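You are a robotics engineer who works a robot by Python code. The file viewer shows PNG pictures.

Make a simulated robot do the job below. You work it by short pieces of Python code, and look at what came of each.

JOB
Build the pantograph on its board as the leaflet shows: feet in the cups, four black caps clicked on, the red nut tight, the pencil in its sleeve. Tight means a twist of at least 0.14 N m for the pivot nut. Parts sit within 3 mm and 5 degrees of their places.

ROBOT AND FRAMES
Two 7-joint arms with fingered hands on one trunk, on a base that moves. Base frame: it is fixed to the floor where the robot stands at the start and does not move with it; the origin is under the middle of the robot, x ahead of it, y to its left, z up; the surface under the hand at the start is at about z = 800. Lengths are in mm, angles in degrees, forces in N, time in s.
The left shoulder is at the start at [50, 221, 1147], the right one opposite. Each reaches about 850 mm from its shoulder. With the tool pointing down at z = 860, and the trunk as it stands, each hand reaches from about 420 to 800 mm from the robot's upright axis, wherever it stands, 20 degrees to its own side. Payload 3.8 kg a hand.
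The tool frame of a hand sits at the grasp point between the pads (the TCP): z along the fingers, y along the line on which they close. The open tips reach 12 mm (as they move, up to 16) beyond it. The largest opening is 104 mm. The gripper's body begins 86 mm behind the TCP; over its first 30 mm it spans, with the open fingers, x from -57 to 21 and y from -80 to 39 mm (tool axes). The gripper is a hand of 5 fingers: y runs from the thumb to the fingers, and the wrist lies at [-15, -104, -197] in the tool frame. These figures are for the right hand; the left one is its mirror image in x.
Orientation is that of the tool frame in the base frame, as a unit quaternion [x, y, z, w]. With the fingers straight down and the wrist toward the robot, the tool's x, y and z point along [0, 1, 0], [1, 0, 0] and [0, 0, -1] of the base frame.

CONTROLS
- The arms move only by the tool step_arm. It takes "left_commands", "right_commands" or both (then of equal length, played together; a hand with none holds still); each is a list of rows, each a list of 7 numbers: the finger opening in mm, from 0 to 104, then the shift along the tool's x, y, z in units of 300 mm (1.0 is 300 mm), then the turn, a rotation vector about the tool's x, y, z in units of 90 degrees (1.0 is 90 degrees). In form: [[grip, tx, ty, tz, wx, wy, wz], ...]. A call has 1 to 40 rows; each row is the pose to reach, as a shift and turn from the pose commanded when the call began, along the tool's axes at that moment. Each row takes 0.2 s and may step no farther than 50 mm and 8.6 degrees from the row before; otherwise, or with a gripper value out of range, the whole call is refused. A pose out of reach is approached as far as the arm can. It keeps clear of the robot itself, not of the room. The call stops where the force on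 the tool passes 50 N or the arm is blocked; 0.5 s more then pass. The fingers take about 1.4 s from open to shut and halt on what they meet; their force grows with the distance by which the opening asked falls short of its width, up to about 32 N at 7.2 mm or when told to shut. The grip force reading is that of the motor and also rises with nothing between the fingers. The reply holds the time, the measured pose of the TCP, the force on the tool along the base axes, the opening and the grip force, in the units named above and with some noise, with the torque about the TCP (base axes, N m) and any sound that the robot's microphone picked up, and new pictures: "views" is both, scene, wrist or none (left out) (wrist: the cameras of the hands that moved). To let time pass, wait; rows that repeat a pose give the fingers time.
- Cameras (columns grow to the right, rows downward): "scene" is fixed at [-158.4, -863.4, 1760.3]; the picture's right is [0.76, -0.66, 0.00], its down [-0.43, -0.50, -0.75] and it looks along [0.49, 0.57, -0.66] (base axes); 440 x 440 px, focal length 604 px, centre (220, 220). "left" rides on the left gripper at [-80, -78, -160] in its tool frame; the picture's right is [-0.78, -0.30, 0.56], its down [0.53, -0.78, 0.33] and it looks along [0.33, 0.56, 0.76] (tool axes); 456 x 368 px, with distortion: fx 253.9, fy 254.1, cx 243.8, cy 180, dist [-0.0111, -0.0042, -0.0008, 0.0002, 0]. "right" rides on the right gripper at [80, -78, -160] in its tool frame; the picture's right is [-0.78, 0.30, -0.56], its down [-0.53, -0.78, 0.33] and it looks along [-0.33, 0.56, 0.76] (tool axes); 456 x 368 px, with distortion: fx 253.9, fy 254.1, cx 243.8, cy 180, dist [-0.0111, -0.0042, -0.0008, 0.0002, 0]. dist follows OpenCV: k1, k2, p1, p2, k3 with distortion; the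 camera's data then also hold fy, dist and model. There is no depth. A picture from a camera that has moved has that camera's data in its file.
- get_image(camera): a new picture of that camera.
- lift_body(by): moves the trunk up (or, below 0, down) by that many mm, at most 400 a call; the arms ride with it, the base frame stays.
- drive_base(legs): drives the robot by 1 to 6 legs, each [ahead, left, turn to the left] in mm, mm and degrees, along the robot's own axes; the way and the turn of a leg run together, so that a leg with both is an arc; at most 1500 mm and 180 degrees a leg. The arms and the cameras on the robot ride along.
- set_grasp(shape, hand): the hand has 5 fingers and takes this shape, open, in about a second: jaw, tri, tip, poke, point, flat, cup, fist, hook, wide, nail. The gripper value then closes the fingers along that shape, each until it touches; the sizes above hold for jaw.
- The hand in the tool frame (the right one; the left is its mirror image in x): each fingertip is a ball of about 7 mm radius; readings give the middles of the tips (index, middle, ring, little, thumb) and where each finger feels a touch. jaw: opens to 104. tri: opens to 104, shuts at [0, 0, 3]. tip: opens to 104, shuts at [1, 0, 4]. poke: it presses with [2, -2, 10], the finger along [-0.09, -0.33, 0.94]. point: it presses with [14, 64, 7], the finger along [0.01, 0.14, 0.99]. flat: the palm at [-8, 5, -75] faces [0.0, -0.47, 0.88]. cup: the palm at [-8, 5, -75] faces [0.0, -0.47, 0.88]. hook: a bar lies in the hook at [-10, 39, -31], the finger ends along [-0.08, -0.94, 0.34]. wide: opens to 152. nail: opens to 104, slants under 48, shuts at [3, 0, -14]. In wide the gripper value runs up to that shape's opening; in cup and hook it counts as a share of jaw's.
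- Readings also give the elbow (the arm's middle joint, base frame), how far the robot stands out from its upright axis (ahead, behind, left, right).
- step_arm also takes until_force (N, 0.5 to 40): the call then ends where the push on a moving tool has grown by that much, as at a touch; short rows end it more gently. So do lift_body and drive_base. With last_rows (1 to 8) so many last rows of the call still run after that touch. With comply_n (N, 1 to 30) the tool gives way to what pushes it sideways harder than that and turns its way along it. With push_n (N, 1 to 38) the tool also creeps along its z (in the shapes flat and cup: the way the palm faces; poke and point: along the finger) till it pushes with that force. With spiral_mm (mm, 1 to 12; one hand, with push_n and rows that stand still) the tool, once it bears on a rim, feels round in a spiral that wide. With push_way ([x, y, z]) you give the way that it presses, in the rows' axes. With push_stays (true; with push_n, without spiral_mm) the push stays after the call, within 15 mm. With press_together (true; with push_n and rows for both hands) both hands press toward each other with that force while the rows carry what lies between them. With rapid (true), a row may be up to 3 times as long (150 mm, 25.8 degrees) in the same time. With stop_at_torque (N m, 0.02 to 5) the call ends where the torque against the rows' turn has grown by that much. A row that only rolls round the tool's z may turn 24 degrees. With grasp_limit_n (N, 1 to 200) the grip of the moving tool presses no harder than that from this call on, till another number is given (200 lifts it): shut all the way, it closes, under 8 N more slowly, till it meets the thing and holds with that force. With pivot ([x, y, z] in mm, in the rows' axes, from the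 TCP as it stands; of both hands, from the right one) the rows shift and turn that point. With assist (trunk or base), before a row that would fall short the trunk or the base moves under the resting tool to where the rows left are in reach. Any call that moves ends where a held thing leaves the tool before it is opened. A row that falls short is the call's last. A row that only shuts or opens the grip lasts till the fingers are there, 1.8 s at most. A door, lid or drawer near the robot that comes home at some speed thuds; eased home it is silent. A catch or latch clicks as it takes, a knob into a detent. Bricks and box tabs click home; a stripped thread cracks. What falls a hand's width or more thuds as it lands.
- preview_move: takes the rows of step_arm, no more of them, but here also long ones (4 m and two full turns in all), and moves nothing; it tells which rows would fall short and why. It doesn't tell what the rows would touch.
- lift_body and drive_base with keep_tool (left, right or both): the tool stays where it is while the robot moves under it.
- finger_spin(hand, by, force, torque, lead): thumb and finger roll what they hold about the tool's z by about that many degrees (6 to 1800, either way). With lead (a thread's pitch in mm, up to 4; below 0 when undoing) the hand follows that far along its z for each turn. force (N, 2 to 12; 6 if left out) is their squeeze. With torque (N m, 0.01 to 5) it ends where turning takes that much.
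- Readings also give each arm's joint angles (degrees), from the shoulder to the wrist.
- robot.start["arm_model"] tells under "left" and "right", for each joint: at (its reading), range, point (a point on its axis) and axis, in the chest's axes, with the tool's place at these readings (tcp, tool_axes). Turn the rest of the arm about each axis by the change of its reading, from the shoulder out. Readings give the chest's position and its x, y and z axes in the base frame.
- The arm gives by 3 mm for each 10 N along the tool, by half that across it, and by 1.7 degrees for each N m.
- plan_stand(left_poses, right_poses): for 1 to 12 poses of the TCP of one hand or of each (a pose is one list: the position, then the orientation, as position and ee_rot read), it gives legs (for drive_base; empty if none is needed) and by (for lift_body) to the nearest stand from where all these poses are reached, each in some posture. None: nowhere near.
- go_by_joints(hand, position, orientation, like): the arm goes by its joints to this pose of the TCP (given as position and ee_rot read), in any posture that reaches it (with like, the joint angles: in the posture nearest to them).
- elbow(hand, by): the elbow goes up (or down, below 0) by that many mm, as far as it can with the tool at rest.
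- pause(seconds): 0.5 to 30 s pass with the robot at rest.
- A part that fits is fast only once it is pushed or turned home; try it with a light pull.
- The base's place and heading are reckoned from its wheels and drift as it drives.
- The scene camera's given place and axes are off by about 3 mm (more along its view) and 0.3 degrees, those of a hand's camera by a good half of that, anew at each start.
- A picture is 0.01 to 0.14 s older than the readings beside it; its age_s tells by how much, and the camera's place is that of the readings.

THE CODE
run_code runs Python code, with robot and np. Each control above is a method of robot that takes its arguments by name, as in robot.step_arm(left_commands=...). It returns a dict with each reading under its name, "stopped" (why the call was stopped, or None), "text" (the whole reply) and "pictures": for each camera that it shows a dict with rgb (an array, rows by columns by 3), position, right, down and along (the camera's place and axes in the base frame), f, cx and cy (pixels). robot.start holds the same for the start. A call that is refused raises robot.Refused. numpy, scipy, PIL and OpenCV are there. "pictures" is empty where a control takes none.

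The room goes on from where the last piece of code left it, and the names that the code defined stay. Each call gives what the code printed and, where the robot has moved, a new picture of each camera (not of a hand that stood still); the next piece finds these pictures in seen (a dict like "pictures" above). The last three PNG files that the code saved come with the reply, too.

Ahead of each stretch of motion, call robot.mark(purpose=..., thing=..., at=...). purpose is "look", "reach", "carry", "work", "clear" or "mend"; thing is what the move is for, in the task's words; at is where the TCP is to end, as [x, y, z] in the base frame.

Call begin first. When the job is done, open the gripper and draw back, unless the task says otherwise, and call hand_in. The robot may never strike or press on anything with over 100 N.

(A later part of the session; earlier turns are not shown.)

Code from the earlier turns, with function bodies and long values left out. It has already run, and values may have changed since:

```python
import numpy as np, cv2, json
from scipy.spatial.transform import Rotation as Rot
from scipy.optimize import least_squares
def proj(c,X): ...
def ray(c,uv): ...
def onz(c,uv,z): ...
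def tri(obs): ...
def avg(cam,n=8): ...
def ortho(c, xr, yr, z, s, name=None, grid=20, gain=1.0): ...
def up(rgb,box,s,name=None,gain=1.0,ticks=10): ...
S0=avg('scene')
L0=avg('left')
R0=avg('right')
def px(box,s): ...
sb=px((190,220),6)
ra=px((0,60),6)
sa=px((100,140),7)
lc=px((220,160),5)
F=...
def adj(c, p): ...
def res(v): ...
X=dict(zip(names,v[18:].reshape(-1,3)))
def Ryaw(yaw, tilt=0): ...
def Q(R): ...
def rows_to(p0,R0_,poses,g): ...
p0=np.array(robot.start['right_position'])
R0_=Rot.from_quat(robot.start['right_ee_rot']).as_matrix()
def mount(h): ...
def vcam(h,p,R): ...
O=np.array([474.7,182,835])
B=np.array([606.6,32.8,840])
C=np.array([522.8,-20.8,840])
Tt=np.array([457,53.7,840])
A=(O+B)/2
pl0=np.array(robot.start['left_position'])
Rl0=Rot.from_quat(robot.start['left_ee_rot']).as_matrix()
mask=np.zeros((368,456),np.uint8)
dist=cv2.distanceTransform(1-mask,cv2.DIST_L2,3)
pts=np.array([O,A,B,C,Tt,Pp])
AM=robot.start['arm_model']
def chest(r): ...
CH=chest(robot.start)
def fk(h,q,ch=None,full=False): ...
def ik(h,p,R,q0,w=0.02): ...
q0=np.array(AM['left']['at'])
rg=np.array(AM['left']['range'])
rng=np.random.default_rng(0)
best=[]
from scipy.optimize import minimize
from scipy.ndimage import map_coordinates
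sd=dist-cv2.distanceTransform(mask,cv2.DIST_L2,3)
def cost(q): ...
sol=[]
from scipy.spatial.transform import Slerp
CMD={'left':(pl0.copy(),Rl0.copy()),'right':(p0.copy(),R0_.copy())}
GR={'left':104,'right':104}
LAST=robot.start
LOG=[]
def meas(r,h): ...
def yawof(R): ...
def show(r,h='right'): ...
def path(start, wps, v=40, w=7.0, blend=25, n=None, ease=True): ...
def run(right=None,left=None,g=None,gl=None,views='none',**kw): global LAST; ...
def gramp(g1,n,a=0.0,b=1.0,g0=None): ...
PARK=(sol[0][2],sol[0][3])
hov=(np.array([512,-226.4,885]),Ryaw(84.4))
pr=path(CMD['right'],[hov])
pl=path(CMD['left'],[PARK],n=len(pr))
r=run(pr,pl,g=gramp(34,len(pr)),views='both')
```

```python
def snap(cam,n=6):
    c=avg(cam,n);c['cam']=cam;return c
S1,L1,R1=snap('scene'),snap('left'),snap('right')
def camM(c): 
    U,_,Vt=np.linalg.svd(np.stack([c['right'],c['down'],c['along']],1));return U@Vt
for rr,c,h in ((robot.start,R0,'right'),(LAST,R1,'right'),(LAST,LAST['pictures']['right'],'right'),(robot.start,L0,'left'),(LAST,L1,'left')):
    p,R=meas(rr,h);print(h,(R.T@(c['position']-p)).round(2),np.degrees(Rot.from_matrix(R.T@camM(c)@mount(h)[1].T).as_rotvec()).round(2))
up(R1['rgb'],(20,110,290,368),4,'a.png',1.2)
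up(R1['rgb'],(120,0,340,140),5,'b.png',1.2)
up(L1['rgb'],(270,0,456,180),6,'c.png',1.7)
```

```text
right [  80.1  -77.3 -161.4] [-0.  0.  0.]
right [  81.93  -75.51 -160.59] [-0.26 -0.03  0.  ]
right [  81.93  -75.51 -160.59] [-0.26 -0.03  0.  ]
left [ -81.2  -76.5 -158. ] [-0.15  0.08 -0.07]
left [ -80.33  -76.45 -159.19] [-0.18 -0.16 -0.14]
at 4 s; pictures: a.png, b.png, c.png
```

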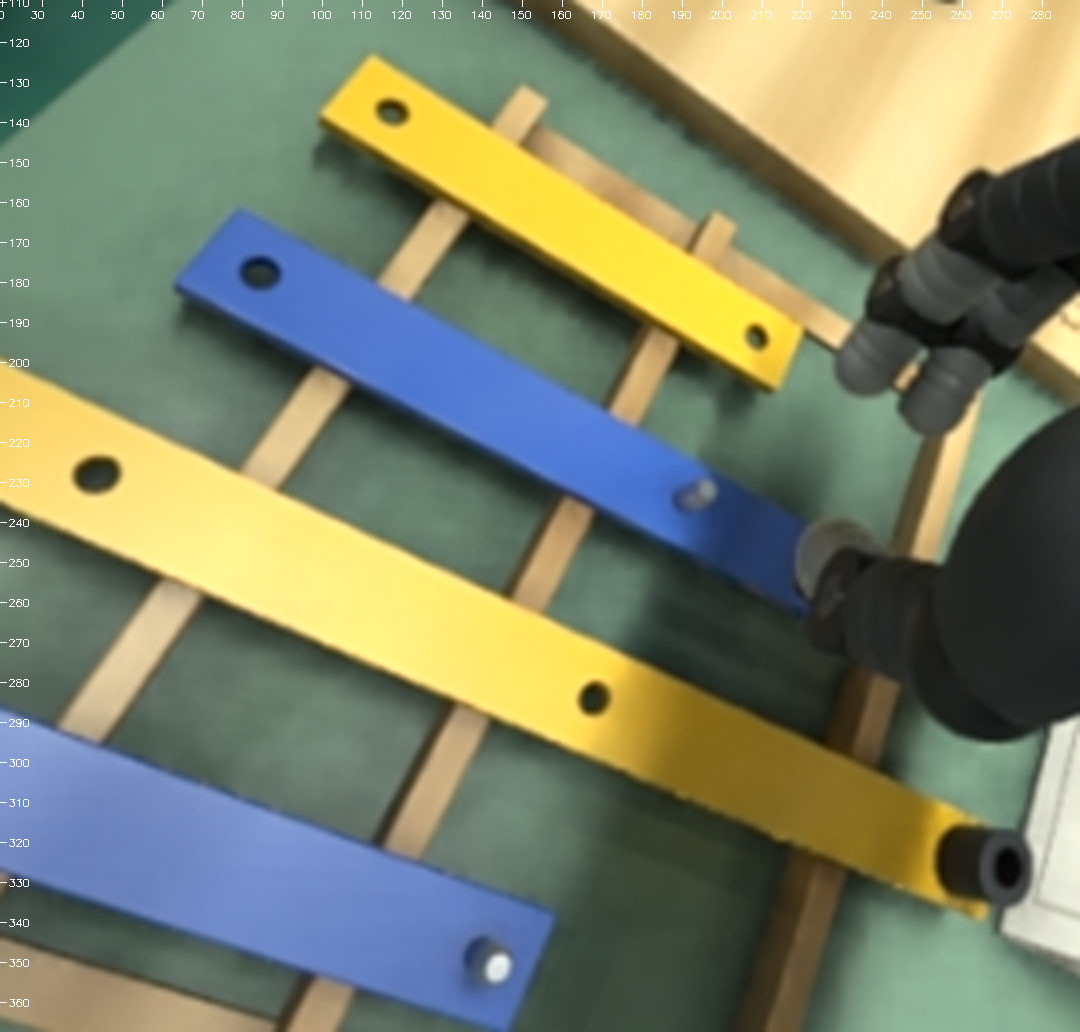

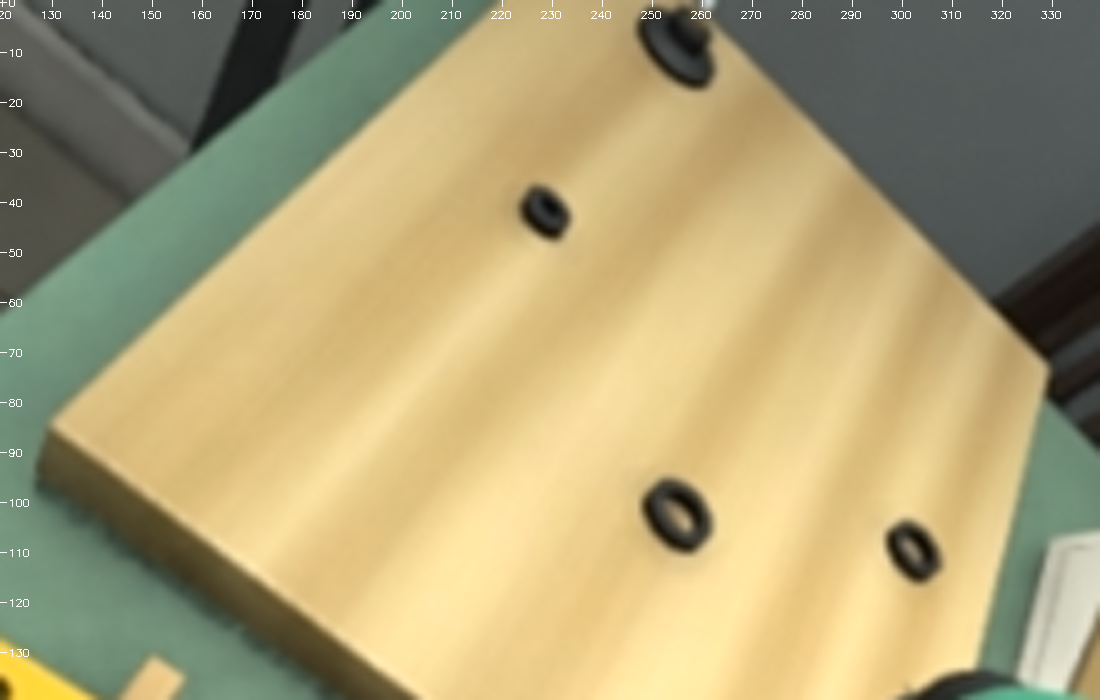

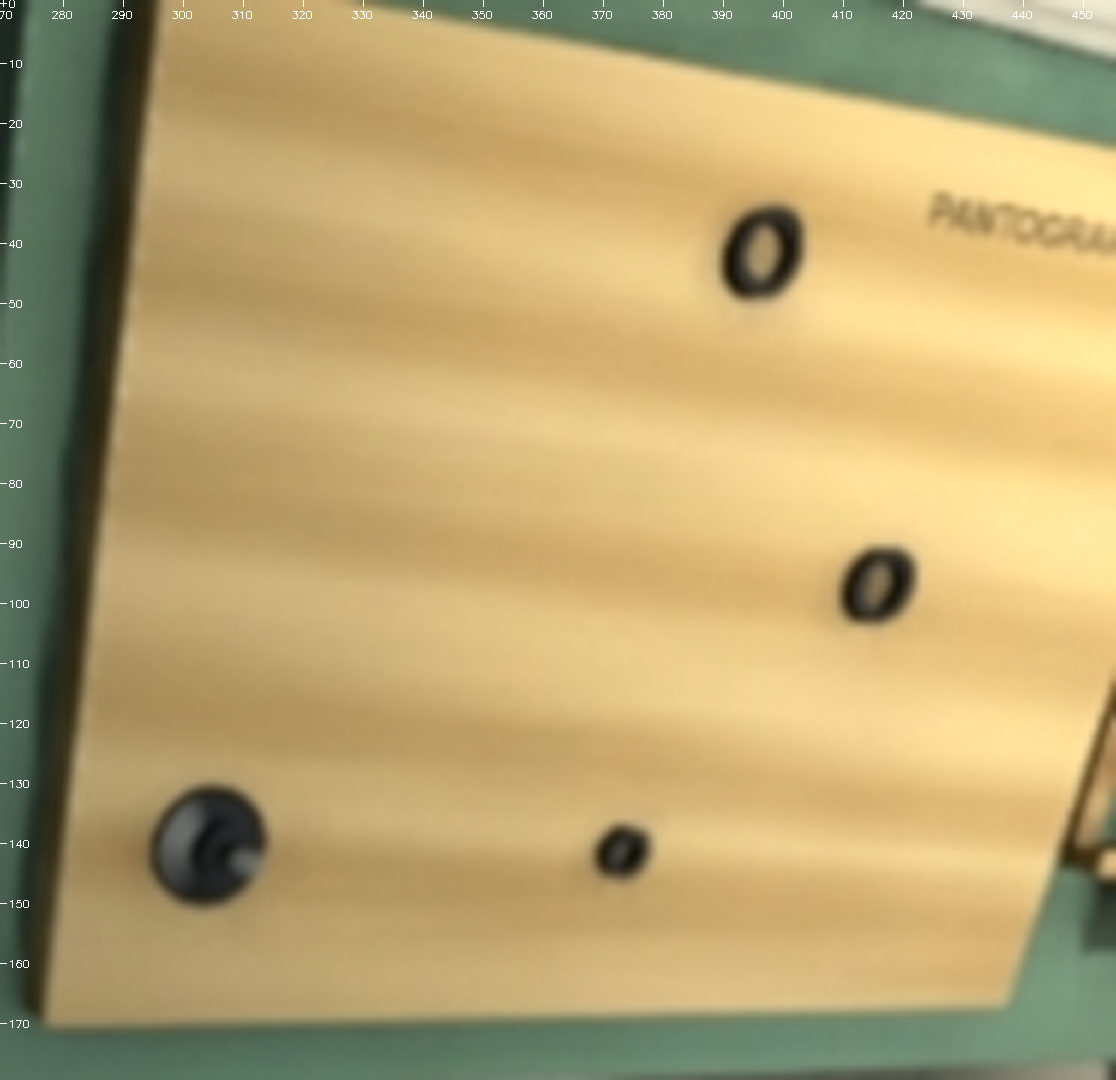

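```python
from scipy import ndimage as ndi
def blob(c,uv,r,ch=None,dark=True,frac=0.5,ret=False):
    s=8;u,v=uv
    g=np.arange(-r*s,r*s+1)/s;U,V=np.meshgrid(u+g,v+g)
    im=c['rgb'].astype(np.float32)
    im=im.max(2) if ch is None else im@np.array(ch,np.float32)
    pa=cv2.remap(np.ascontiguousarray(im),U.astype(np.float32),V.astype(np.float32),cv2.INTER_CUBIC)
    if not dark: pa=-pa
    rr=np.hypot(U-u,V-v);ring=(rr>r-1)&(rr<=r)
    bg=np.median(pa[ring]);lo=np.percentile(pa[rr<r-1],3)
    m=ndi.binary_fill_holes((pa<lo+(bg-lo)*frac)&(rr<=r))
    lab,n=ndi.label(m);k=np.argmax([(lab==i+1).sum() for i in range(n)])+1;m=lab==k
    cen=np.array([U[m].mean(),V[m].mean()])
    if ret:
        cov=np.cov(np.stack([U[m],V[m]]));return cen,4*np.sqrt(np.linalg.eigvalsh(cov))
    return cen
a1=px((20,110),4);b1=px((120,0),5);c1=px((270,0),6)
OBS={}
def add(k,c,uv,sg=0.3): OBS.setdefault(k,[]).append((c,np.array(uv,float),sg))
def addb(k,c,uv,r,sg=0.2,**kw):
    cen,ax=blob(c,uv,r,ret=True,**kw);cen,ax=blob(c,cen,r,ret=True,**kw)
    d=(X[k]-c['position'])@c['along'] if k in X else np.nan
    print(k,c['cam'],np.round(uv,1),cen.round(2),'size mm',(ax*d/c['f']).round(1));add(k,c,cen,sg)
X['sy_near']=np.array([402,-168,823.5])
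addb('sy_near',R1,a1(393,112),7);addb('sy_far',R1,a1(756,336),6);addb('lb_hole',R1,a1(260,273),8);addb('ly_h1',R1,a1(97,474),9);addb('ly_h2',R1,a1(594,698),7)
addb('sy_far',R0,ra(207,313),6);addb('ly_h1',R0,ra(236,924),6);addb('ly_h2',R0,ra(590,581),5)
addb('sy_near',S0,sb(100,291),3,0.3);addb('sy_far',S0,sb(324,178),3,0.3);addb('lb_hole',S0,sb(177,372),3,0.3);addb('ly_h1',S0,sb(254,453),3,0.3)
add('sy_far',L0,lc(1168,467),0.5)
for k,uv,r in (('cupT',b1(545,212),9),('cupC',b1(677,515),11),('cupB',b1(913,551),10)): addb(k,R1,uv,r)
for k,uv,r in (('cupT',c1(622,852),8),('cupC',c1(877,585),10),('cupB',c1(762,252),11),('post_base',c1(208,846),13)): addb(k,L1,uv,r)
for k,uv,r in (('cupT',lc(509,918),8),('cupC',lc(617,619),10),('cupB',lc(374,453),9)): addb(k,L0,uv,r,frac=0.65)
for k,uv,r in (('cupT',sa(454,462),6),('cupC',sa(744,487),7),('cupB',(218,184.2),7)): addb(k,S1,uv,r)
add('post_base',S0,sa(281,268),0.5);add('post_base',L0,lc(174,975),0.5)
add('post_top',S0,sa(275,217),0.5);add('post_top',L0,lc(140,988),0.5);add('post_top',L1,c1(246,862),0.5)
for k in ['lb_midtop','lb_fartop','ly_sl','sb_neartop','sb_fartop','sb_c1','sb_c2','sb_c3','sb_c4','ly_c','cap1','cap2','cap3','cap4','nut','pen_top','pen_base','tablecorner','rackc']:
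    for c,uv in F[k]: add(k,c,uv,0.5)
add('sb_fartop',R1,a1(497,967),0.3);add('ly_sl',R1,a1(1007,867),0.4);add('lb_midtop',R1,a1(705,490),0.6);add('sb_c4',R1,a1(556,915),0.5)
add('bd_nr',R1,b1(50,426),0.4);add('bd_fl',R1,b1(1051,368),0.4);add('bd_nr',L1,c1(1008,1004),0.4);add('bd_nl',L1,c1(45,1027),0.4);add('bd_nl',S0,sa(110,261),0.6);add('bd_fl',S0,sa(676,55),0.6);add('bd_fr',R0,(66,48.7),0.8);add('bd_fr',L0,lc(788,190),0.5)
X.update(bd_nr=np.array([385,-130,822.]),bd_fl=np.array([667,197,822.]),bd_nl=np.array([431,228,822.]),bd_fr=np.array([622,-140,822.]))
ZG={'bar':['sy_far','sy_near','lb_hole','ly_h1','ly_h2','sb_c1','sb_c2','sb_c3','sb_c4','ly_c'],'pin':['lb_midtop','lb_fartop','sb_neartop','sb_fartop'],'cap':['cap1','cap2','cap3','cap4'],'cup':['cupT','cupC','cupB'],'bd':['bd_nr','bd_fl','bd_nl','bd_fr']}
DIST=[('sy_far','sy_near',1),('ly_h1','ly_h2',1),('lb_hole','lb_midtop',1),('lb_midtop','lb_fartop',1),('sb_neartop','sb_fartop',1),('cupT','cupC',1),('cupB','cupC',1),('post_base','cupB',2)]
VIEWS={'R0':R0,'R1':R1,'L0':L0,'L1':L1}
def bundle(sp=0.6,sr=0.08,verbose=True):
    global MP,VP,LEN
    names=list(OBS);vn=list(VIEWS);idx={id(VIEWS[k]):i for i,k in enumerate(vn)}
    nv=len(vn)
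    def unpack(v): return {'scene':v[0:6],'left':v[6:12],'right':v[12:18]},v[18:18+6*nv].reshape(-1,6),v[18+6*nv],dict(zip(names,v[19+6*nv:].reshape(-1,3)))
    def cams(v):
        mp,vp,_,_=unpack(v);cache={}
        def get(c):
            if id(c) not in cache: cache[id(c)]=adj(c,mp[c['cam']]+(vp[idx[id(c)]] if id(c) in idx else 0))
            return cache[id(c)]
        return get
    def res(v):
        mp,vp,Ln,Xx=unpack(v);get=cams(v)
        r=[v[0:3]/np.array([2,2,4]),v[3:6]/0.25,v[6:9]/1.5,v[9:12]/0.17,v[12:15]/1.5,v[15:18]/0.17,(vp/np.array([sp]*3+[sr]*3)).ravel()]
        for k in names:
            for c,uv,sg in OBS[k]: r.append((proj(get(c),Xx[k])-uv)/sg)
        for g,l in ZG.items():
            z=np.array([Xx[k][2] for k in l if k in Xx]); r.append((z-z.mean())/0.3)
        for a,b,m in DIST: r.append([(np.linalg.norm((Xx[a]-Xx[b])[:2])-m*Ln)/0.2])
        return np.concatenate(r)
    v0=np.concatenate([np.zeros(18+6*nv),[100]]+[X[k] for k in names])
    s=least_squares(res,v0,loss='soft_l1',max_nfev=30);mp,vp,LEN,Xx=unpack(s.x);get=cams(s.x)
    MP=mp;VP=dict(zip(vn,vp));X.update(Xx)
    print('cost',round(s.cost,1),'L',round(LEN,2));print({k:x.round(2).tolist() for k,x in mp.items()});print({k:x.round(2).tolist() for k,x in VP.items()})
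    if verbose:
        for k in names: print(k,Xx[k].round(1),[np.round(proj(get(c),Xx[k])-uv,1).tolist() for c,uv,sg in OBS[k]])
bundle()
```

```text
sy_near right [117.8 137.5] [117.6  137.54] size mm [5.6 7.3]
sy_far right [208.5 193.5] [208.81 193.87] size mm [5.3 6.6]
lb_hole right [ 84.5 177.8] [ 84.56 177.78] size mm [6.4 7.9]
ly_h1 right [ 43.8 228. ] [ 43.76 228.2 ] size mm [6.3 8.2]
ly_h2 right [168. 284.] [168.16 284.23] size mm [6.3 6.9]
sy_far right [ 34.  111.7] [ 34.1  111.85] size mm [5.5 8.1]
ly_h1 right [ 38.8 213.5] [ 38.84 213.66] size mm [5.9 7.6]
ly_h2 right [ 97.8 156.3] [ 97.77 156.52] size mm [5.2 6.7]
sy_near scene [206.2 268. ] [206.41 268.1 ] size mm [4.7 6.2]
sy_far scene [243.5 249.2] [243.67 249.33] size mm [4.1 5.4]
lb_hole scene [219.  281.5] [219.01 281.35] size mm [4.1 6.7]
ly_h1 scene [231.8 295. ] [231.91 295.  ] size mm [4.5 5.9]
cupT right [228.5  41.9] [228.4   42.14] size mm [12.  15.9]
cupC right [254.9 102.5] [254.91 102.71] size mm [16.3 21.2]
cupB right [302.1 109.7] [302.18 109.94] size mm [14.8 20.7]
cupT left [373.2 141.5] [373.13 141.67] size mm [14.  16.1]
cupC left [415.7  97. ] [415.74  97.17] size mm [18.5 23.3]
cupB left [396.5  41.5] [396.56  41.63] size mm [19.  24.7]
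post_base left [304.2 140.5] [303.92 140.52] size mm [28.  32.4]
cupT left [321.3 343.1] [321.45 343.73] size mm [16.5 19.4]
cupC left [342.9 283.3] [343.16 283.86] size mm [22.1 25.1]
cupB left [294.3 250.1] [294.33 249.96] size mm [22.4 23.4]
cupT scene [164.4 205.5] [164.48 205.6 ] size mm [12.8 15. ]
cupC scene [205.8 209.1] [205.72 209.24] size mm [16.6 20.9]
cupB scene [218.  184.2] [217.99 184.21] size mm [16.  20.9]
cost 19.8 L 99.72
{'scene': [-0.4, 0.26, -0.57, -0.26, -0.13, -0.21], 'left': [2.02, 1.53, 2.65, -0.12, -0.0, 0.17], 'right': [0.93, -0.64, -1.44, 0.01, 0.09, 0.28]}
{'R0': [0.49, -0.31, 0.28, 0.03, 0.06, 0.04], 'R1': [-0.26, 0.18, -0.6, -0.03, -0.04, -0.0], 'L0': [-0.11, -0.16, 0.06, 0.02, -0.02, 0.0], 'L1': [0.33, 0.41, 0.15, -0.04, 0.02, 0.03]}
sy_near [ 402.6 -167.9  823.3] [[0.0, 0.0], [-0.1, 0.1]]
sy_far [ 501.8 -177.5  823.2] [[-0.0, -0.0], [0.0, -0.0], [0.1, 0.0], [0.1, -0.0]]
lb_hole [ 397.9 -214.7  823.3] [[0.0, -0.0], [-0.0, 0.2]]
ly_h1 [ 393.5 -260.3  823.3] [[-0.0, 0.0], [0.0, -0.1], [-0.0, 0.2]]
ly_h2 [ 492.8 -270.   823.3] [[-0.0, -0.0], [-0.0, 0.0]]
cupT [457.   53.9 825.4] [[-0.0, -0.0], [0.0, -0.0], [0.0, -0.0], [-0.1, -0.0]]
cupC [522.9 -20.9 825.5] [[-0.0, -0.0], [-0.0, 0.0], [-0.1, -0.4], [0.0, 0.1]]
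cupB [607.1  32.7 825.5] [[0.0, 0.1], [0.1, 0.1], [-0.0, 0.1], [0.0, 0.0]]
post_base [475.3 182.4 824. ] [[0.0, -0.0], [0.0, 0.0], [-0.0, 0.3]]
post_top [475.7 182.9 845.8] [[0.1, 0.2], [-0.2, -0.1], [0.1, 0.1]]
lb_midtop [ 497.2 -224.1  835.1] [[0.1, -0.0], [-0.1, -0.2], [-0.2, 0.2]]
lb_fartop [ 596.4 -234.1  835. ] [[0.8, -0.4], [-0.4, 0.1], [0.0, -0.3]]
ly_sl [ 591.  -279.7  842.6] [[-0.0, 0.1], [-0.2, 0.4], [0.2, 0.0]]
sb_neartop [ 389.3 -306.9  835.1] [[-0.0, 0.2], [-0.0, -0.1]]
sb_fartop [ 488.6 -316.8  835. ] [[0.4, -0.3], [-0.1, 0.3], [0.0, -0.0]]
sb_c1 [ 378.9 -297.2  823.2] [[-0.2, -0.5], [0.1, 0.1]]
sb_c2 [ 376.9 -316.   823.2] [[0.1, -0.2], [-0.0, 0.1]]
sb_c3 [ 498.4 -327.3  823.3] [[-0.1, -0.0], [0.1, 0.0]]
sb_c4 [ 500.  -308.2  823.2] [[-0.6, -0.3], [-0.1, 0.2], [0.1, 0.2]]
ly_c [ 350.6 -267.1  823.2] [[0.1, -0.5], [0.0, 0.2]]
cap1 [ 352.5 -358.6  809.1] [[0.1, 0.1], [-0.1, -0.0]]
cap2 [ 347.6 -416.6  809.1] [[-0.1, 0.0], [0.1, -0.0]]
cap3 [ 396.4 -416.2  809.1] [[-0.1, -0.0], [0.1, 0.0]]
cap4 [ 697.7 -347.4  809.1] [[-0.1, -0.0], [0.1, -0.0]]
nut [ 461.2 -435.9  811.7] [[0.0, -0.0], [-0.0, 0.0]]
pen_top [ 540.2 -428.6  896.4] [[0.1, -0.1], [-0.1, 0.1]]
pen_base [ 539.1 -430.1  836.6] [[0.0, -0.0], [-0.0, 0.0]]
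tablecorner [ 308.5 -455.   803.3] [[-0.3, 0.0], [0.2, -0.1]]
rackc [ 574.7 -154.8  817.2] [[0.3, -0.1], [0.2, -0.1], [-0.0, 0.9]]
bd_nr [ 385.8 -107.2  822.7] [[-0.1, -0.0], [-0.0, -0.3]]
bd_fl [668.  195.6 822.7] [[-0.0, 0.1], [-0.2, -0.1]]
bd_nl [432.1 227.8 822.7] [[0.0, 0.0], [0.1, -0.1]]
bd_fr [ 620.4 -139.   822.7] [[0.3, -1.6], [0.2, 0.1]]
at 4 s; pictures: none, as the robot has not moved
```

```python
gp=(np.array([512.0,-225.7,824.8]),Ryaw(84.5))
robot.mark(purpose='reach',thing='long blue bar',at=gp[0].tolist())
r=run(path(CMD['right'],[gp],v=18),g=32);show(r)
r=run([gp],g=0,grasp_limit_n=15,views='both');show(r)
R2=snap('right');up(R2['rgb'],(20,80,330,330),3.5,'a.png',1.2)
p,R=meas(r,'right');print((R.T@(R2['position']-p)).round(2),np.degrees(Rot.from_matrix(R.T@camM(R2)@mount('right')[1].T).as_rotvec()).round(2))
```

```text
t 5.9 stopped None | right [ 513.5 -225.5  827.2] yaw 84.16 z [-0.006  0.    -1.   ] F [-0.1, -0.4, 0.0] T [0.0, 0.0, -0.02] w 31.2 gf 0.0
   cmd [ 512.  -225.7  824.8] 84.50 tips [[9.4, 22.2, 3.4], [-8.8, 23.0, 3.8], [-25.1, -6.6, -55.0], [-37.1, -7.9, -62.5], [0.5, -23.1, 3.3]] q [50.6, 49.6, -42.3, 85.5, 93.9, -77.9, -64.2]
   > right joints allow a turn about the tool's z of: [210.0, -120.0]
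t 7.5 stopped None | right [ 514.3 -225.4  830.3] yaw 84.61 z [ 0.002  0.004 -1.   ] F [1.0, -0.8, 6.1] T [0.03, -0.02, -0.07] w 10.7 gf 14.3
   cmd [ 512.  -225.7  824.8] 84.50 tips [[8.4, 8.9, 2.9], [-8.9, 10.8, 2.9], [-25.8, -6.4, -60.9], [-35.3, -7.1, -65.9], [0.5, -9.9, 1.9]] q [50.7, 49.6, -42.1, 85.5, 94.1, -78.1, -64.7]
   > left_mean force: [-0.09, -0.1, -0.2]
   > right_mean force: [0.04, 0.03, 1.87]
   > right_touch: [[10.1, 7.9, 9.5], [-6.4, 7.5, 10.1], -, -, [-3.0, -10.8, 9.9]]
   > right joints allow a turn about the tool's z of: [210.0, -120.0]
[  80.3   -77.76 -160.46] [-0.14  0.05  0.11]
at 8 s; pictures: scene, right, a.png
```

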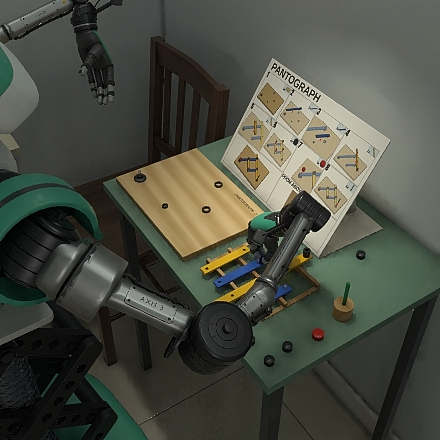

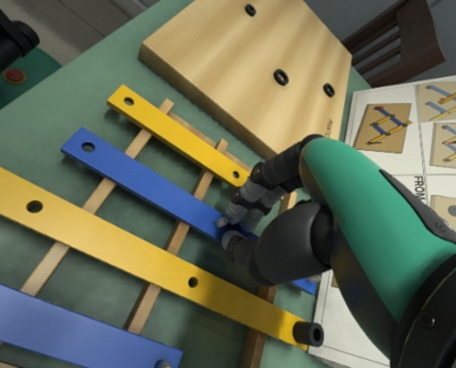

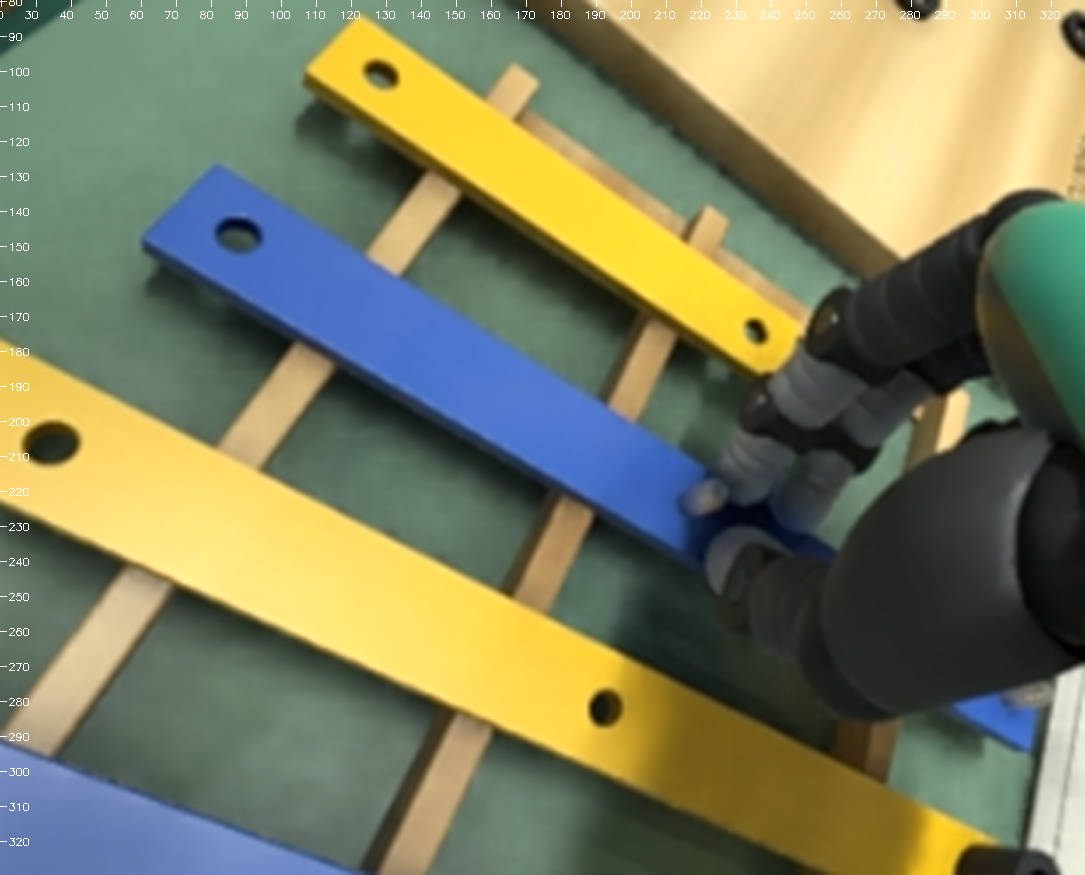

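```python
robot.mark(purpose='mend',thing='long blue bar: grip deeper',at=[512,-225.7,821])
Ry=Ryaw(84.6)
ps=[((511.5,-225.7,z),Ry) for z in (828,829,829,827,823,820,819,819,819)]
r=run(ps,g=[16,24,32,32,32,32,32,32,32]);show(r)
print(r['text'])
R3=snap('right');up(R3['rgb'],(20,80,330,330),3.5,'a.png',1.2)
def mnt(r,c):
    p,R=meas(r,'right');print('mount',(R.T@(c['position']-p)).round(2),np.degrees(Rot.from_matrix(R.T@camM(c)@mount('right')[1].T).as_rotvec()).round(2))
mnt(r,R3)
```

```text
t 9.8 stopped None | right [ 510.7 -227.   818.7] yaw 84.61 z [-0.004  0.002 -1.   ] F [0.0, -0.1, 0.4] T [0.03, 0.0, 0.01] w 30.9 gf 0.0
   cmd [ 511.5 -225.7  819. ] 84.60 tips [[7.9, 22.9, 3.8], [-9.1, 22.6, 4.7], [-24.4, -7.1, -55.5], [-36.0, -9.0, -62.3], [-0.8, -23.3, 3.3]] q [49.8, 49.5, -42.2, 85.2, 93.8, -77.4, -65.4]
   > left_mean force: [-0.08, 0.04, 0.33]
   > right_mean force: [-0.24, 0.34, -0.09]
   > right joints allow a turn about the tool's z of: [150.0, -120.0]
time_s: 9.8
left_position: [472.2, 332.3, 1021.3]
left_ee_rot: [0.454, 0.714, -0.521, -0.11]
left_ft_force: [-0.2, -0.2, -0.2]
left_mean force: [-0.08, 0.04, 0.33]
left_ft_torque: [0.02, 0.01, -0.03]
left_grip_width: 103.7
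left_grasp_force: 0.0
left_shape: jaw
left_fingertips: [[-5.8, 58.8, 2.7], [11.2, 59.3, 3.9], [28.3, 60.6, 0.3], [42.7, 56.7, -18.5], [0.1, -58.4, 2.1]]
left_joint angles: [84.9, 62.1, -62.5, 70.0, -69.3, 108.6, -133.7]
left_elbow: [210.1, 467.5, 1126.0]
right_position: [510.7, -227.0, 818.7]
right_ee_rot: [0.047, 0.999, 0.001, -0.002]
right_ft_force: [0.0, -0.1, 0.4]
right_mean force: [-0.24, 0.34, -0.09]
right_ft_torque: [0.03, 0.0, 0.01]
right_grip_width: 30.9
right_grasp_force: 0.0
right_shape: tri
right_fingertips: [[7.9, 22.9, 3.8], [-9.1, 22.6, 4.7], [-24.4, -7.1, -55.5], [-36.0, -9.0, -62.3], [-0.8, -23.3, 3.3]]
right_joint angles: [49.8, 49.5, -42.2, 85.2, 93.8, -77.4, -65.4]
right_elbow: [202.8, -430.2, 1010.2]
right joints allow a turn about the tool's z of: [150.0, -120.0]
trunk travel left (down, up): [-225.0, 231.0]
robot x, y, heading: [-0.5, -3.0, -0.0]
stands out: [581.0, 316.0, 527.0, 507.0]
chest position: [11.3, -0.5, 1151.8]
chest axes: [[0.99, 0.0, -0.1411], [0.0, 1.0, 0.0], [0.1411, 0.0, 0.99]]
mount [  80.83  -76.17 -160.31] [-0.08 -0.16 -0.02]
at 10 s; pictures: scene, right, a.png
```

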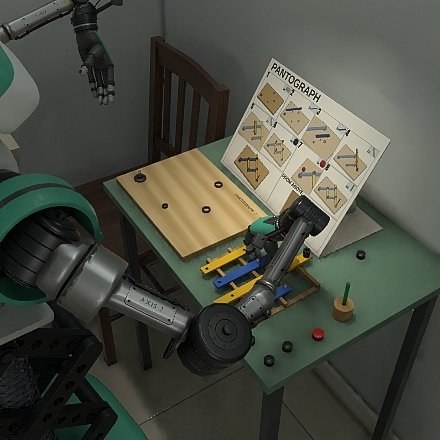

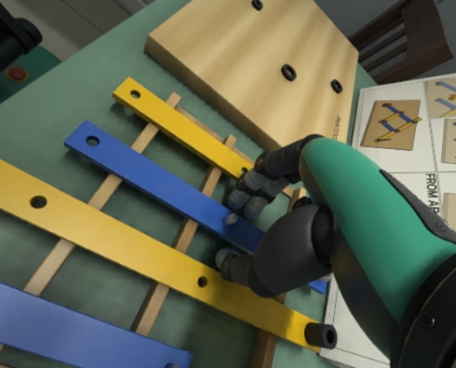

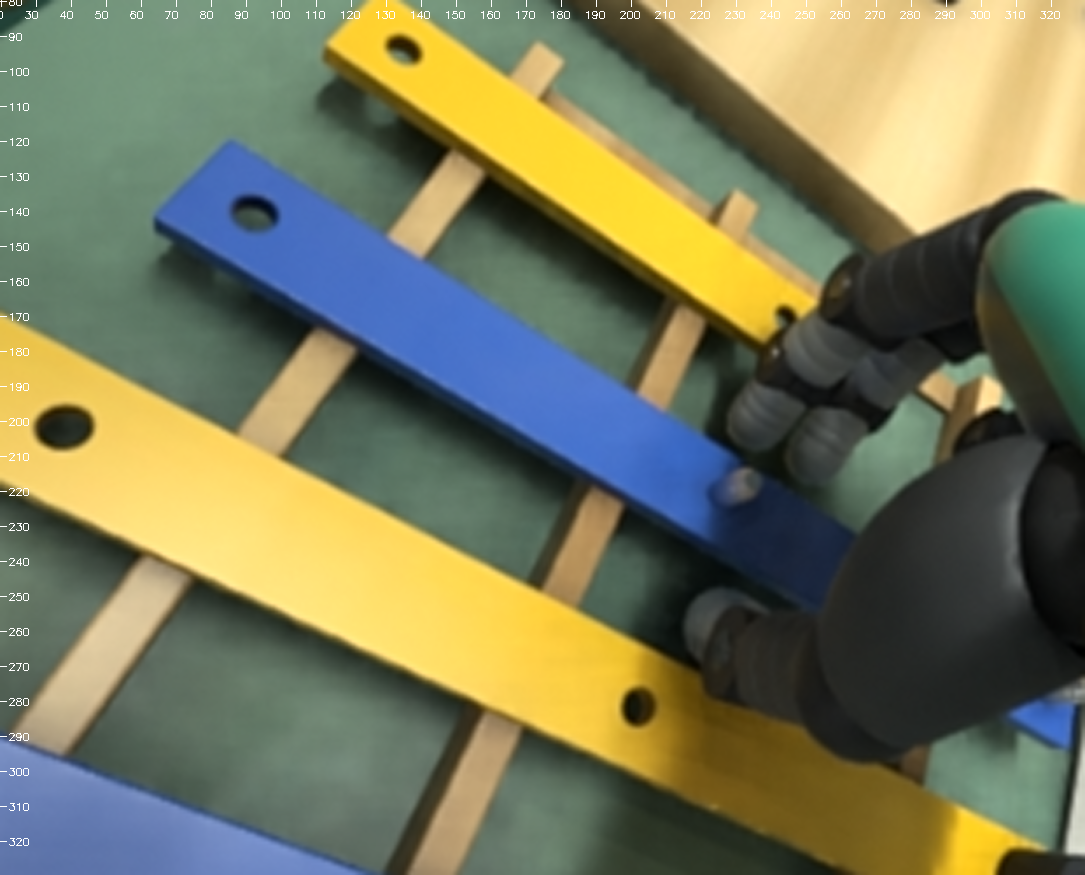

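```python
MS=[]
def addmount(r,c):
    p,R=meas(r,'right');MS.append(np.concatenate([R.T@(c['position']-p),np.degrees(Rot.from_matrix(R.T@camM(c)@mount('right')[1].T).as_rotvec())]))
addmount(robot.start,R0);addmount(LOG[0],R1);addmount(LOG[2],R2);addmount(LOG[3],R3)
def tcp(c):
    m=np.mean(MS,0);M=Rot.from_rotvec(np.radians(m[3:])).as_matrix()@mount('right')[1]
    R=camM(c)@M.T;return c['position']-R@m[:3],R
for c in (R0,R1,R2,R3):
    p,R=tcp(c);print(p.round(2),round(yawof(R),2),R[:,2].round(4))
def fix(c): return adj(c,MP[c['cam']])
def auto(k,c,rmm,**kw):
    cc=fix(c);uv=proj(cc,X[k]);d=(X[k]-cc['position'])@cc['along'];addb(k,c,uv,int(np.ceil(rmm*c['f']/d+2.5)),**kw)
for c in (R2,R3):
    for k in ('sy_near','ly_h1','ly_h2'): auto(k,c,4.5)
    for k in ('cupC','cupB'): auto(k,c,11)
    print('lb_hole',proj(fix(c),X['lb_hole']),blob(c,proj(fix(c),X['lb_hole']),10))
auto('sy_far',R2,4);auto('cupT',R2,8)
VIEWS.update(R2=R2,R3=R3)
bundle(0.25,0.03)
for c in (R2,R3): print(onz(fix(c),blob(c,proj(fix(c),X['lb_hole']),10),X['ly_h1'][2]),X['lb_hole'])
```

```text
[ 406.47 -408.36 1032.29] 0.02 [-2.1e-03  7.0e-04 -1.0e+00]
[ 511.49 -225.49  884.49] 84.29 [-0.0058  0.0027 -1.    ]
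[ 514.56 -226.56  829.98] 84.53 [ 7.0e-04  4.4e-03 -1.0e+00]
[ 511.   -226.56  818.44] 84.65 [-0.0018  0.0013 -1.    ]
sy_near right [126.7  99.2] [128.53 100.77] size mm [5.1 7.4]
ly_h1 right [ 31.6 203.8] [ 34.15 206.25] size mm [6.3 8.4]
ly_h2 right [190.1 279.7] [192.63 281.92] size mm [6.  6.8]
cupC right [279.3  75.8] [280.44  76.99] size mm [14.9 21.4]
cupB right [327.6  89. ] [328.48  89.83] size mm [13.6 21.2]
lb_hole [ 85.81023614 143.67778701] [ 87.69150956 146.51893496]
sy_near right [135.3  92.5] [135.    93.63] size mm [4.8 7.4]
ly_h1 right [ 37.7 200.4] [ 37.87 201.64] size mm [6.2 8.4]
ly_h2 right [202.  280.6] [202.16 281.5 ] size mm [6.  6.8]
cupC right [288.6  71.2] [288.1   72.33] size mm [14.6 21.3]
cupB right [336.7  85.4] [336.09  86.13] size mm [13.2 20.9]
lb_hole [ 93.69144216 138.020678  ] [ 92.24923765 140.3269766 ]
sy_far right [233.9 172.8] [235.73 174.2 ] size mm [4.5 6.6]
cupT right [248.6   8.6] [249.76   9.77] size mm [11.1 16.4]
cost 31.1 L 99.86
{'scene': [-0.29, 0.02, -0.01, -0.27, -0.17, -0.25], 'left': [0.27, 2.29, 3.35, -0.09, -0.01, 0.1], 'right': [0.75, -1.91, -0.45, 0.02, 0.05, 0.26]}
{'R0': [0.03, -0.05, -0.02, 0.0, 0.0, 0.01], 'R1': [0.01, 0.79, -0.19, -0.03, -0.01, -0.01], 'L0': [0.02, -0.01, 0.02, 0.0, 0.0, 0.0], 'L1': [-0.02, 0.05, 0.02, -0.0, -0.0, 0.0], 'R2': [-1.07, -0.59, 0.43, 0.01, -0.01, 0.0], 'R3': [0.48, 0.01, -0.06, 0.01, 0.03, 0.0]}
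sy_near [ 402.8 -166.7  822.5] [[-0.1, -0.1], [-0.0, 0.1], [-0.0, 0.0], [0.1, 0.0]]
sy_far [ 502.1 -176.2  822.5] [[0.1, -0.1], [0.0, -0.1], [0.1, -0.0], [0.3, 0.1], [-0.1, 0.0]]
lb_hole [ 398.2 -213.5  822.6] [[0.0, -0.0], [-0.0, 0.2]]
ly_h1 [ 393.8 -259.2  822.6] [[-0.1, 0.0], [-0.0, -0.1], [-0.0, 0.2], [0.0, -0.0], [0.0, 0.0]]
ly_h2 [ 493.3 -268.8  822.6] [[0.2, 0.1], [0.1, -0.0], [-0.1, -0.2], [-0.1, 0.0]]
cupT [457.3  55.9 823.9] [[0.0, 0.0], [0.0, 0.0], [0.0, -0.1], [-0.1, -0.0], [-0.0, -0.0]]
cupC [523.4 -18.9 823.9] [[-0.1, 0.0], [-0.0, 0.0], [-0.1, -0.4], [-0.0, 0.1], [-0.1, 0.0], [0.1, -0.2]]
cupB [607.6  34.9 823.9] [[-0.0, 0.1], [0.0, 0.0], [0.0, 0.2], [-0.0, 0.0], [0.0, 0.0], [0.1, -0.0]]
post_base [475.5 184.6 822.7] [[-0.0, -0.0], [-0.0, -0.1], [-0.0, 0.2]]
post_top [475.9 185.1 844.6] [[0.1, 0.2], [-0.1, -0.1], [0.0, 0.1]]
lb_midtop [ 497.6 -222.7  833.9] [[0.1, 0.0], [-0.2, -0.2], [-0.2, 0.2]]
lb_fartop [ 597.  -232.7  833.9] [[0.8, -0.3], [-0.3, 0.0], [0.1, -0.1]]
ly_sl [ 591.4 -278.3  841.8] [[-0.0, 0.1], [-0.2, 0.4], [0.2, -0.0]]
sb_neartop [ 389.7 -305.7  833.9] [[-0.0, 0.3], [-0.1, 0.0]]
sb_fartop [ 489.1 -315.5  833.9] [[0.4, -0.2], [-0.1, 0.4], [0.0, -0.0]]
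sb_c1 [ 379.3 -296.1  822.5] [[-0.1, -0.6], [0.1, 0.2]]
sb_c2 [ 377.3 -314.9  822.5] [[0.1, -0.3], [-0.0, 0.1]]
sb_c3 [ 498.8 -326.   822.5] [[-0.1, -0.1], [0.1, 0.0]]
sb_c4 [ 500.3 -307.   822.5] [[-0.6, -0.3], [-0.1, 0.2], [0.1, 0.2]]
ly_c [ 351.  -266.   822.5] [[0.1, -0.6], [0.0, 0.2]]
cap1 [ 352.9 -357.5  808. ] [[0.1, 0.1], [-0.1, -0.0]]
cap2 [ 348.1 -415.5  808. ] [[-0.1, 0.1], [0.0, -0.0]]
cap3 [ 396.9 -415.   808. ] [[-0.1, -0.0], [0.1, -0.0]]
cap4 [ 698.2 -345.9  808. ] [[-0.1, 0.0], [0.1, -0.1]]
nut [ 461.8 -434.7  810.7] [[0.0, -0.0], [-0.0, 0.0]]
pen_top [ 540.8 -427.3  895.5] [[0.1, -0.1], [-0.1, 0.1]]
pen_base [ 539.7 -428.8  835.6] [[0.0, -0.0], [-0.0, 0.0]]
tablecorner [ 309.  -454.   802.3] [[-0.3, 0.0], [0.2, -0.1]]
rackc [ 575.3 -153.1  815.8] [[0.3, -0.0], [0.2, -0.1], [-0.0, 1.0]]
bd_nr [ 386.  -105.3  821.1] [[-0.0, -0.0], [-0.0, -0.1]]
bd_fl [668.8 198.3 821.1] [[-0.1, 0.1], [-0.2, -0.2]]
bd_nl [432.1 229.9 821.1] [[-0.0, 0.0], [0.1, -0.0]]
bd_fr [ 621.3 -137.3  821. ] [[0.4, -1.6], [0.2, 0.2]]
[ 399.20319694 -214.28414636  822.57172934] [ 398.22362725 -213.48762808  822.5554462 ]
[ 397.51628412 -214.89018474  822.57172934] [ 398.22362725 -213.48762808  822.5554462 ]
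at 10 s; pictures: none, as the robot has not moved
```

```python
gp=(np.array([511.5,-224.6,822.0]),Ry)
r=run([gp,gp,gp],g=[28,28,0],grasp_limit_n=15);show(r)
R4=snap('right');addmount(r,R4);print(tcp(R4)[0]);up(R4['rgb'],(20,80,330,330),3.5,'a.png',1.2)
```

```text
t 11.5 stopped None | right [ 511.2 -225.3  822.8] yaw 84.61 z [-0.004  0.002 -1.   ] F [-0.1, 0.6, 0.3] T [0.02, -0.02, -0.01] w 16.0 gf 15.0
   cmd [ 511.5 -224.6  822. ] 84.60 tips [[8.4, 14.0, 4.2], [-8.6, 14.3, 4.4], [-24.2, -7.8, -57.8], [-36.2, -7.6, -63.9], [-0.1, -15.8, 2.9]] q [50.0, 49.6, -42.1, 85.6, 93.8, -77.7, -65.0]
   > left_mean force: [0.13, 0.0, -0.02]
   > right_mean force: [0.03, -0.15, 0.31]
   > right_touch: [[9.1, 9.0, 3.5], [-9.4, 8.8, 3.2], -, -, [0.2, -11.0, 3.3]]
   > right joints allow a turn about the tool's z of: [150.0, -120.0]
[ 511.93797543 -225.95109506  823.37887261]
at 11 s; pictures: scene, right, a.png
```

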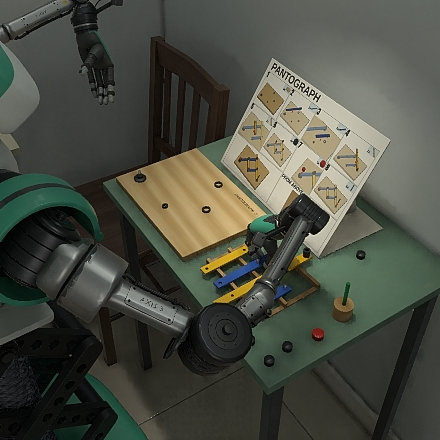

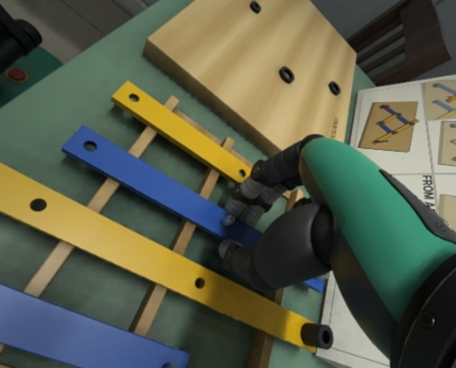

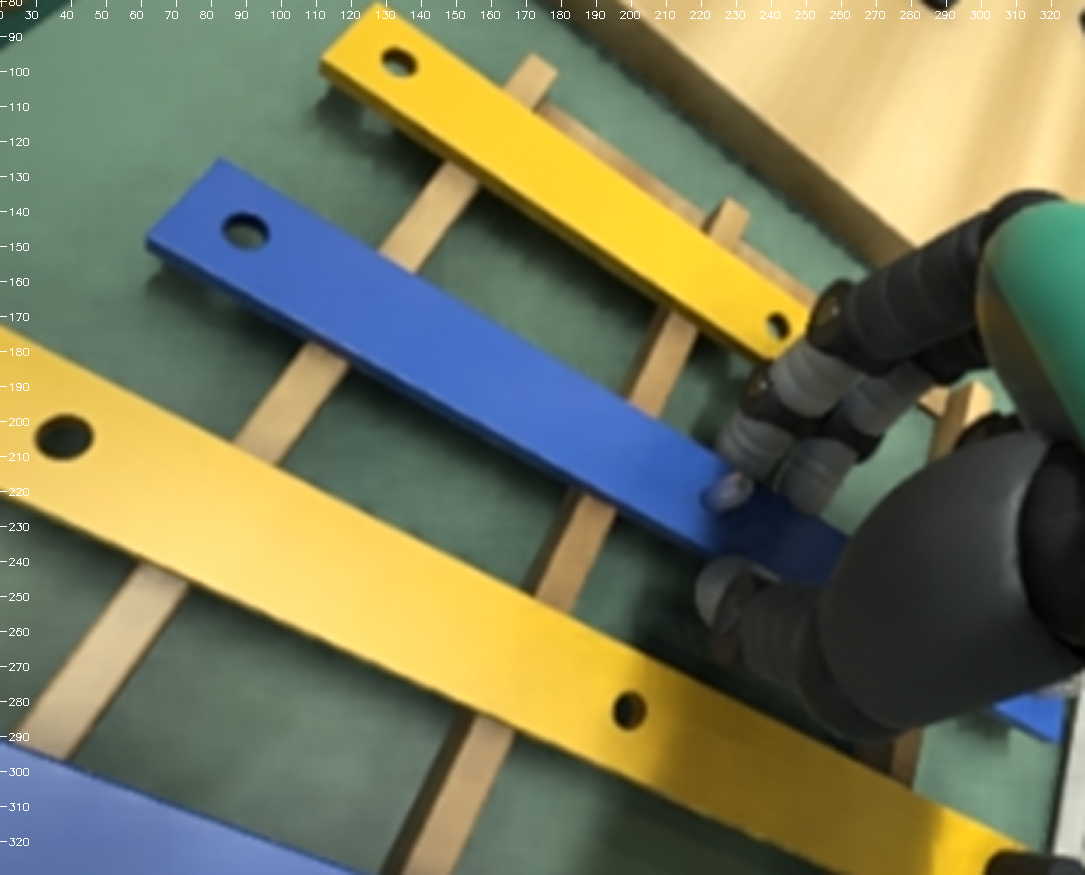

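```python
auto('sy_near',R4,4.5);auto('ly_h1',R4,4.5);auto('ly_h2',R4,4.5);auto('sy_far',R4,4);auto('cupC',R4,11);auto('cupB',R4,11)
VIEWS['R4']=R4
bundle(0.55,0.04,False)
for k in ('ly_h1','post_base','post_top','cupB','cupC','cupT','bd_nl'): print(k,X[k].round(2))
def toolcam():
    # right camera in the tool frame, with the fitted mount error
    m=np.mean(MS,0);M=Rot.from_rotvec(np.radians(m[3:])).as_matrix()@mount('right')[1]
    c={k:R0[k] for k in ('f','fy','cx','cy','dist')};c['position']=m[:3];c['right'],c['down'],c['along']=M.T
    return adj(c,MP['right'])
TC=toolcam()
uvh=blob(R4,(90,145.5),10);hole_t=onz(TC,uvh,1.4);print(uvh,hole_t)
def unit(v): return v/np.linalg.norm(v)
O=X['post_base'].copy();B=X['cupB'].copy();d=unit((B-O)[:2]);yawB=np.degrees(np.arctan2(d[1],d[0]))+90
Rt=Ryaw(yawB);tgt=O-Rt@hole_t;tgt[2]=860;print(tgt,yawB)
robot.mark(purpose='carry',thing='long blue bar',at=[tgt[0],tgt[1],838])
ps=path(CMD['right'],[((511.5,-224.6,880),Ry),((tgt[0],tgt[1],880),Rt),(tgt,Rt)],v=32,blend=22)
ps+=[ps[-1]]
print(len(ps),[p.round().tolist() for p,R in ps])
r=run(ps,views='both');show(r)
R5=snap('right');addmount(r,R5);print(tcp(R5)[0]);up(R5['rgb'],(20,80,350,330),3.5,'a.png',1.2)
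L2=snap('left');up(L2['rgb'],(270,0,456,180),6,'c.png',1.7)
```

```text
sy_near right [132.6  97.2] [133.68  97.22] size mm [4.9 7.5]
ly_h1 right [ 36.7 203.9] [ 37.86 204.56] size mm [6.5 8.5]
ly_h2 right [197.8 281.9] [199.47 282.64] size mm [6.  6.8]
sy_far right [240.9 172.6] [242.17 172.67] size mm [4.3 6.8]
cupC right [285.2  74.6] [286.    74.61] size mm [14.8 21.5]
cupB right [333.4  88. ] [334.04  88.01] size mm [13.4 21.2]
cost 25.4 L 99.85
{'scene': [-0.22, 0.05, 0.03, -0.26, -0.16, -0.25], 'left': [0.24, 1.89, 3.13, -0.07, -0.02, 0.13], 'right': [0.57, -1.75, -0.27, 0.03, 0.07, 0.28]}
{'R0': [0.19, -0.21, -0.08, 0.01, 0.0, 0.01], 'R1': [0.38, 0.89, -0.4, -0.03, -0.02, -0.02], 'L0': [0.03, 0.01, 0.13, 0.0, 0.0, 0.0], 'L1': [0.0, 0.15, 0.05, -0.01, -0.0, 0.0], 'R2': [-0.77, -0.54, 0.34, 0.01, -0.01, -0.0], 'R3': [0.89, 0.09, -0.25, 0.01, 0.02, 0.0], 'R4': [-0.72, -0.13, 0.37, 0.0, 0.01, 0.02]}
ly_h1 [ 394.1  -259.24  822.68]
post_base [475.9  184.59 822.84]
post_top [476.3  185.16 844.68]
cupB [607.95  34.8  824.03]
cupC [523.74 -18.95 824.  ]
cupT [457.62  55.89 824.03]
bd_nl [432.48 229.86 821.12]
[ 89.70861934 145.39305772] [114.1006068   -0.41633848   1.4       ]
[551.66381389  99.27918603 860.        ] 41.39877658958386
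16 [[512.0, -225.0, 833.0], [512.0, -225.0, 859.0], [513.0, -213.0, 878.0], [516.0, -185.0, 880.0], [520.0, -154.0, 880.0], [524.0, -124.0, 880.0], [528.0, -94.0, 880.0], [532.0, -63.0, 880.0], [535.0, -33.0, 880.0], [539.0, -2.0, 880.0], [543.0, 28.0, 880.0], [547.0, 58.0, 880.0], [550.0, 87.0, 878.0], [552.0, 99.0, 868.0], [552.0, 99.0, 860.0], [552.0, 99.0, 860.0]]
t 14.9 stopped None | right [551.8  99.3 861.7] yaw 41.48 z [-0.003  0.003 -1.   ] F [-0.4, 0.4, 0.3] T [0.01, -0.02, -0.04] w 15.0 gf 15.2
   cmd [551.7  99.3 860. ] 41.40 tips [[9.2, 13.0, 4.6], [-8.6, 14.3, 4.4], [-24.1, -5.4, -65.1], [-36.5, -6.3, -71.1], [-0.1, -15.8, 2.9]] q [64.0, 10.3, -61.4, 83.3, 41.7, -68.8, 18.9]
   > right_touch: [[8.2, 8.2, 3.8], [-8.7, 8.6, 3.5], -, -, [-0.1, -10.9, 2.6]]
   > right joints allow a turn about the tool's z of: [100.0, -70.0]
[551.14018651  99.97269274 859.81476576]
at 15 s; pictures: scene, right, a.png, c.png
```

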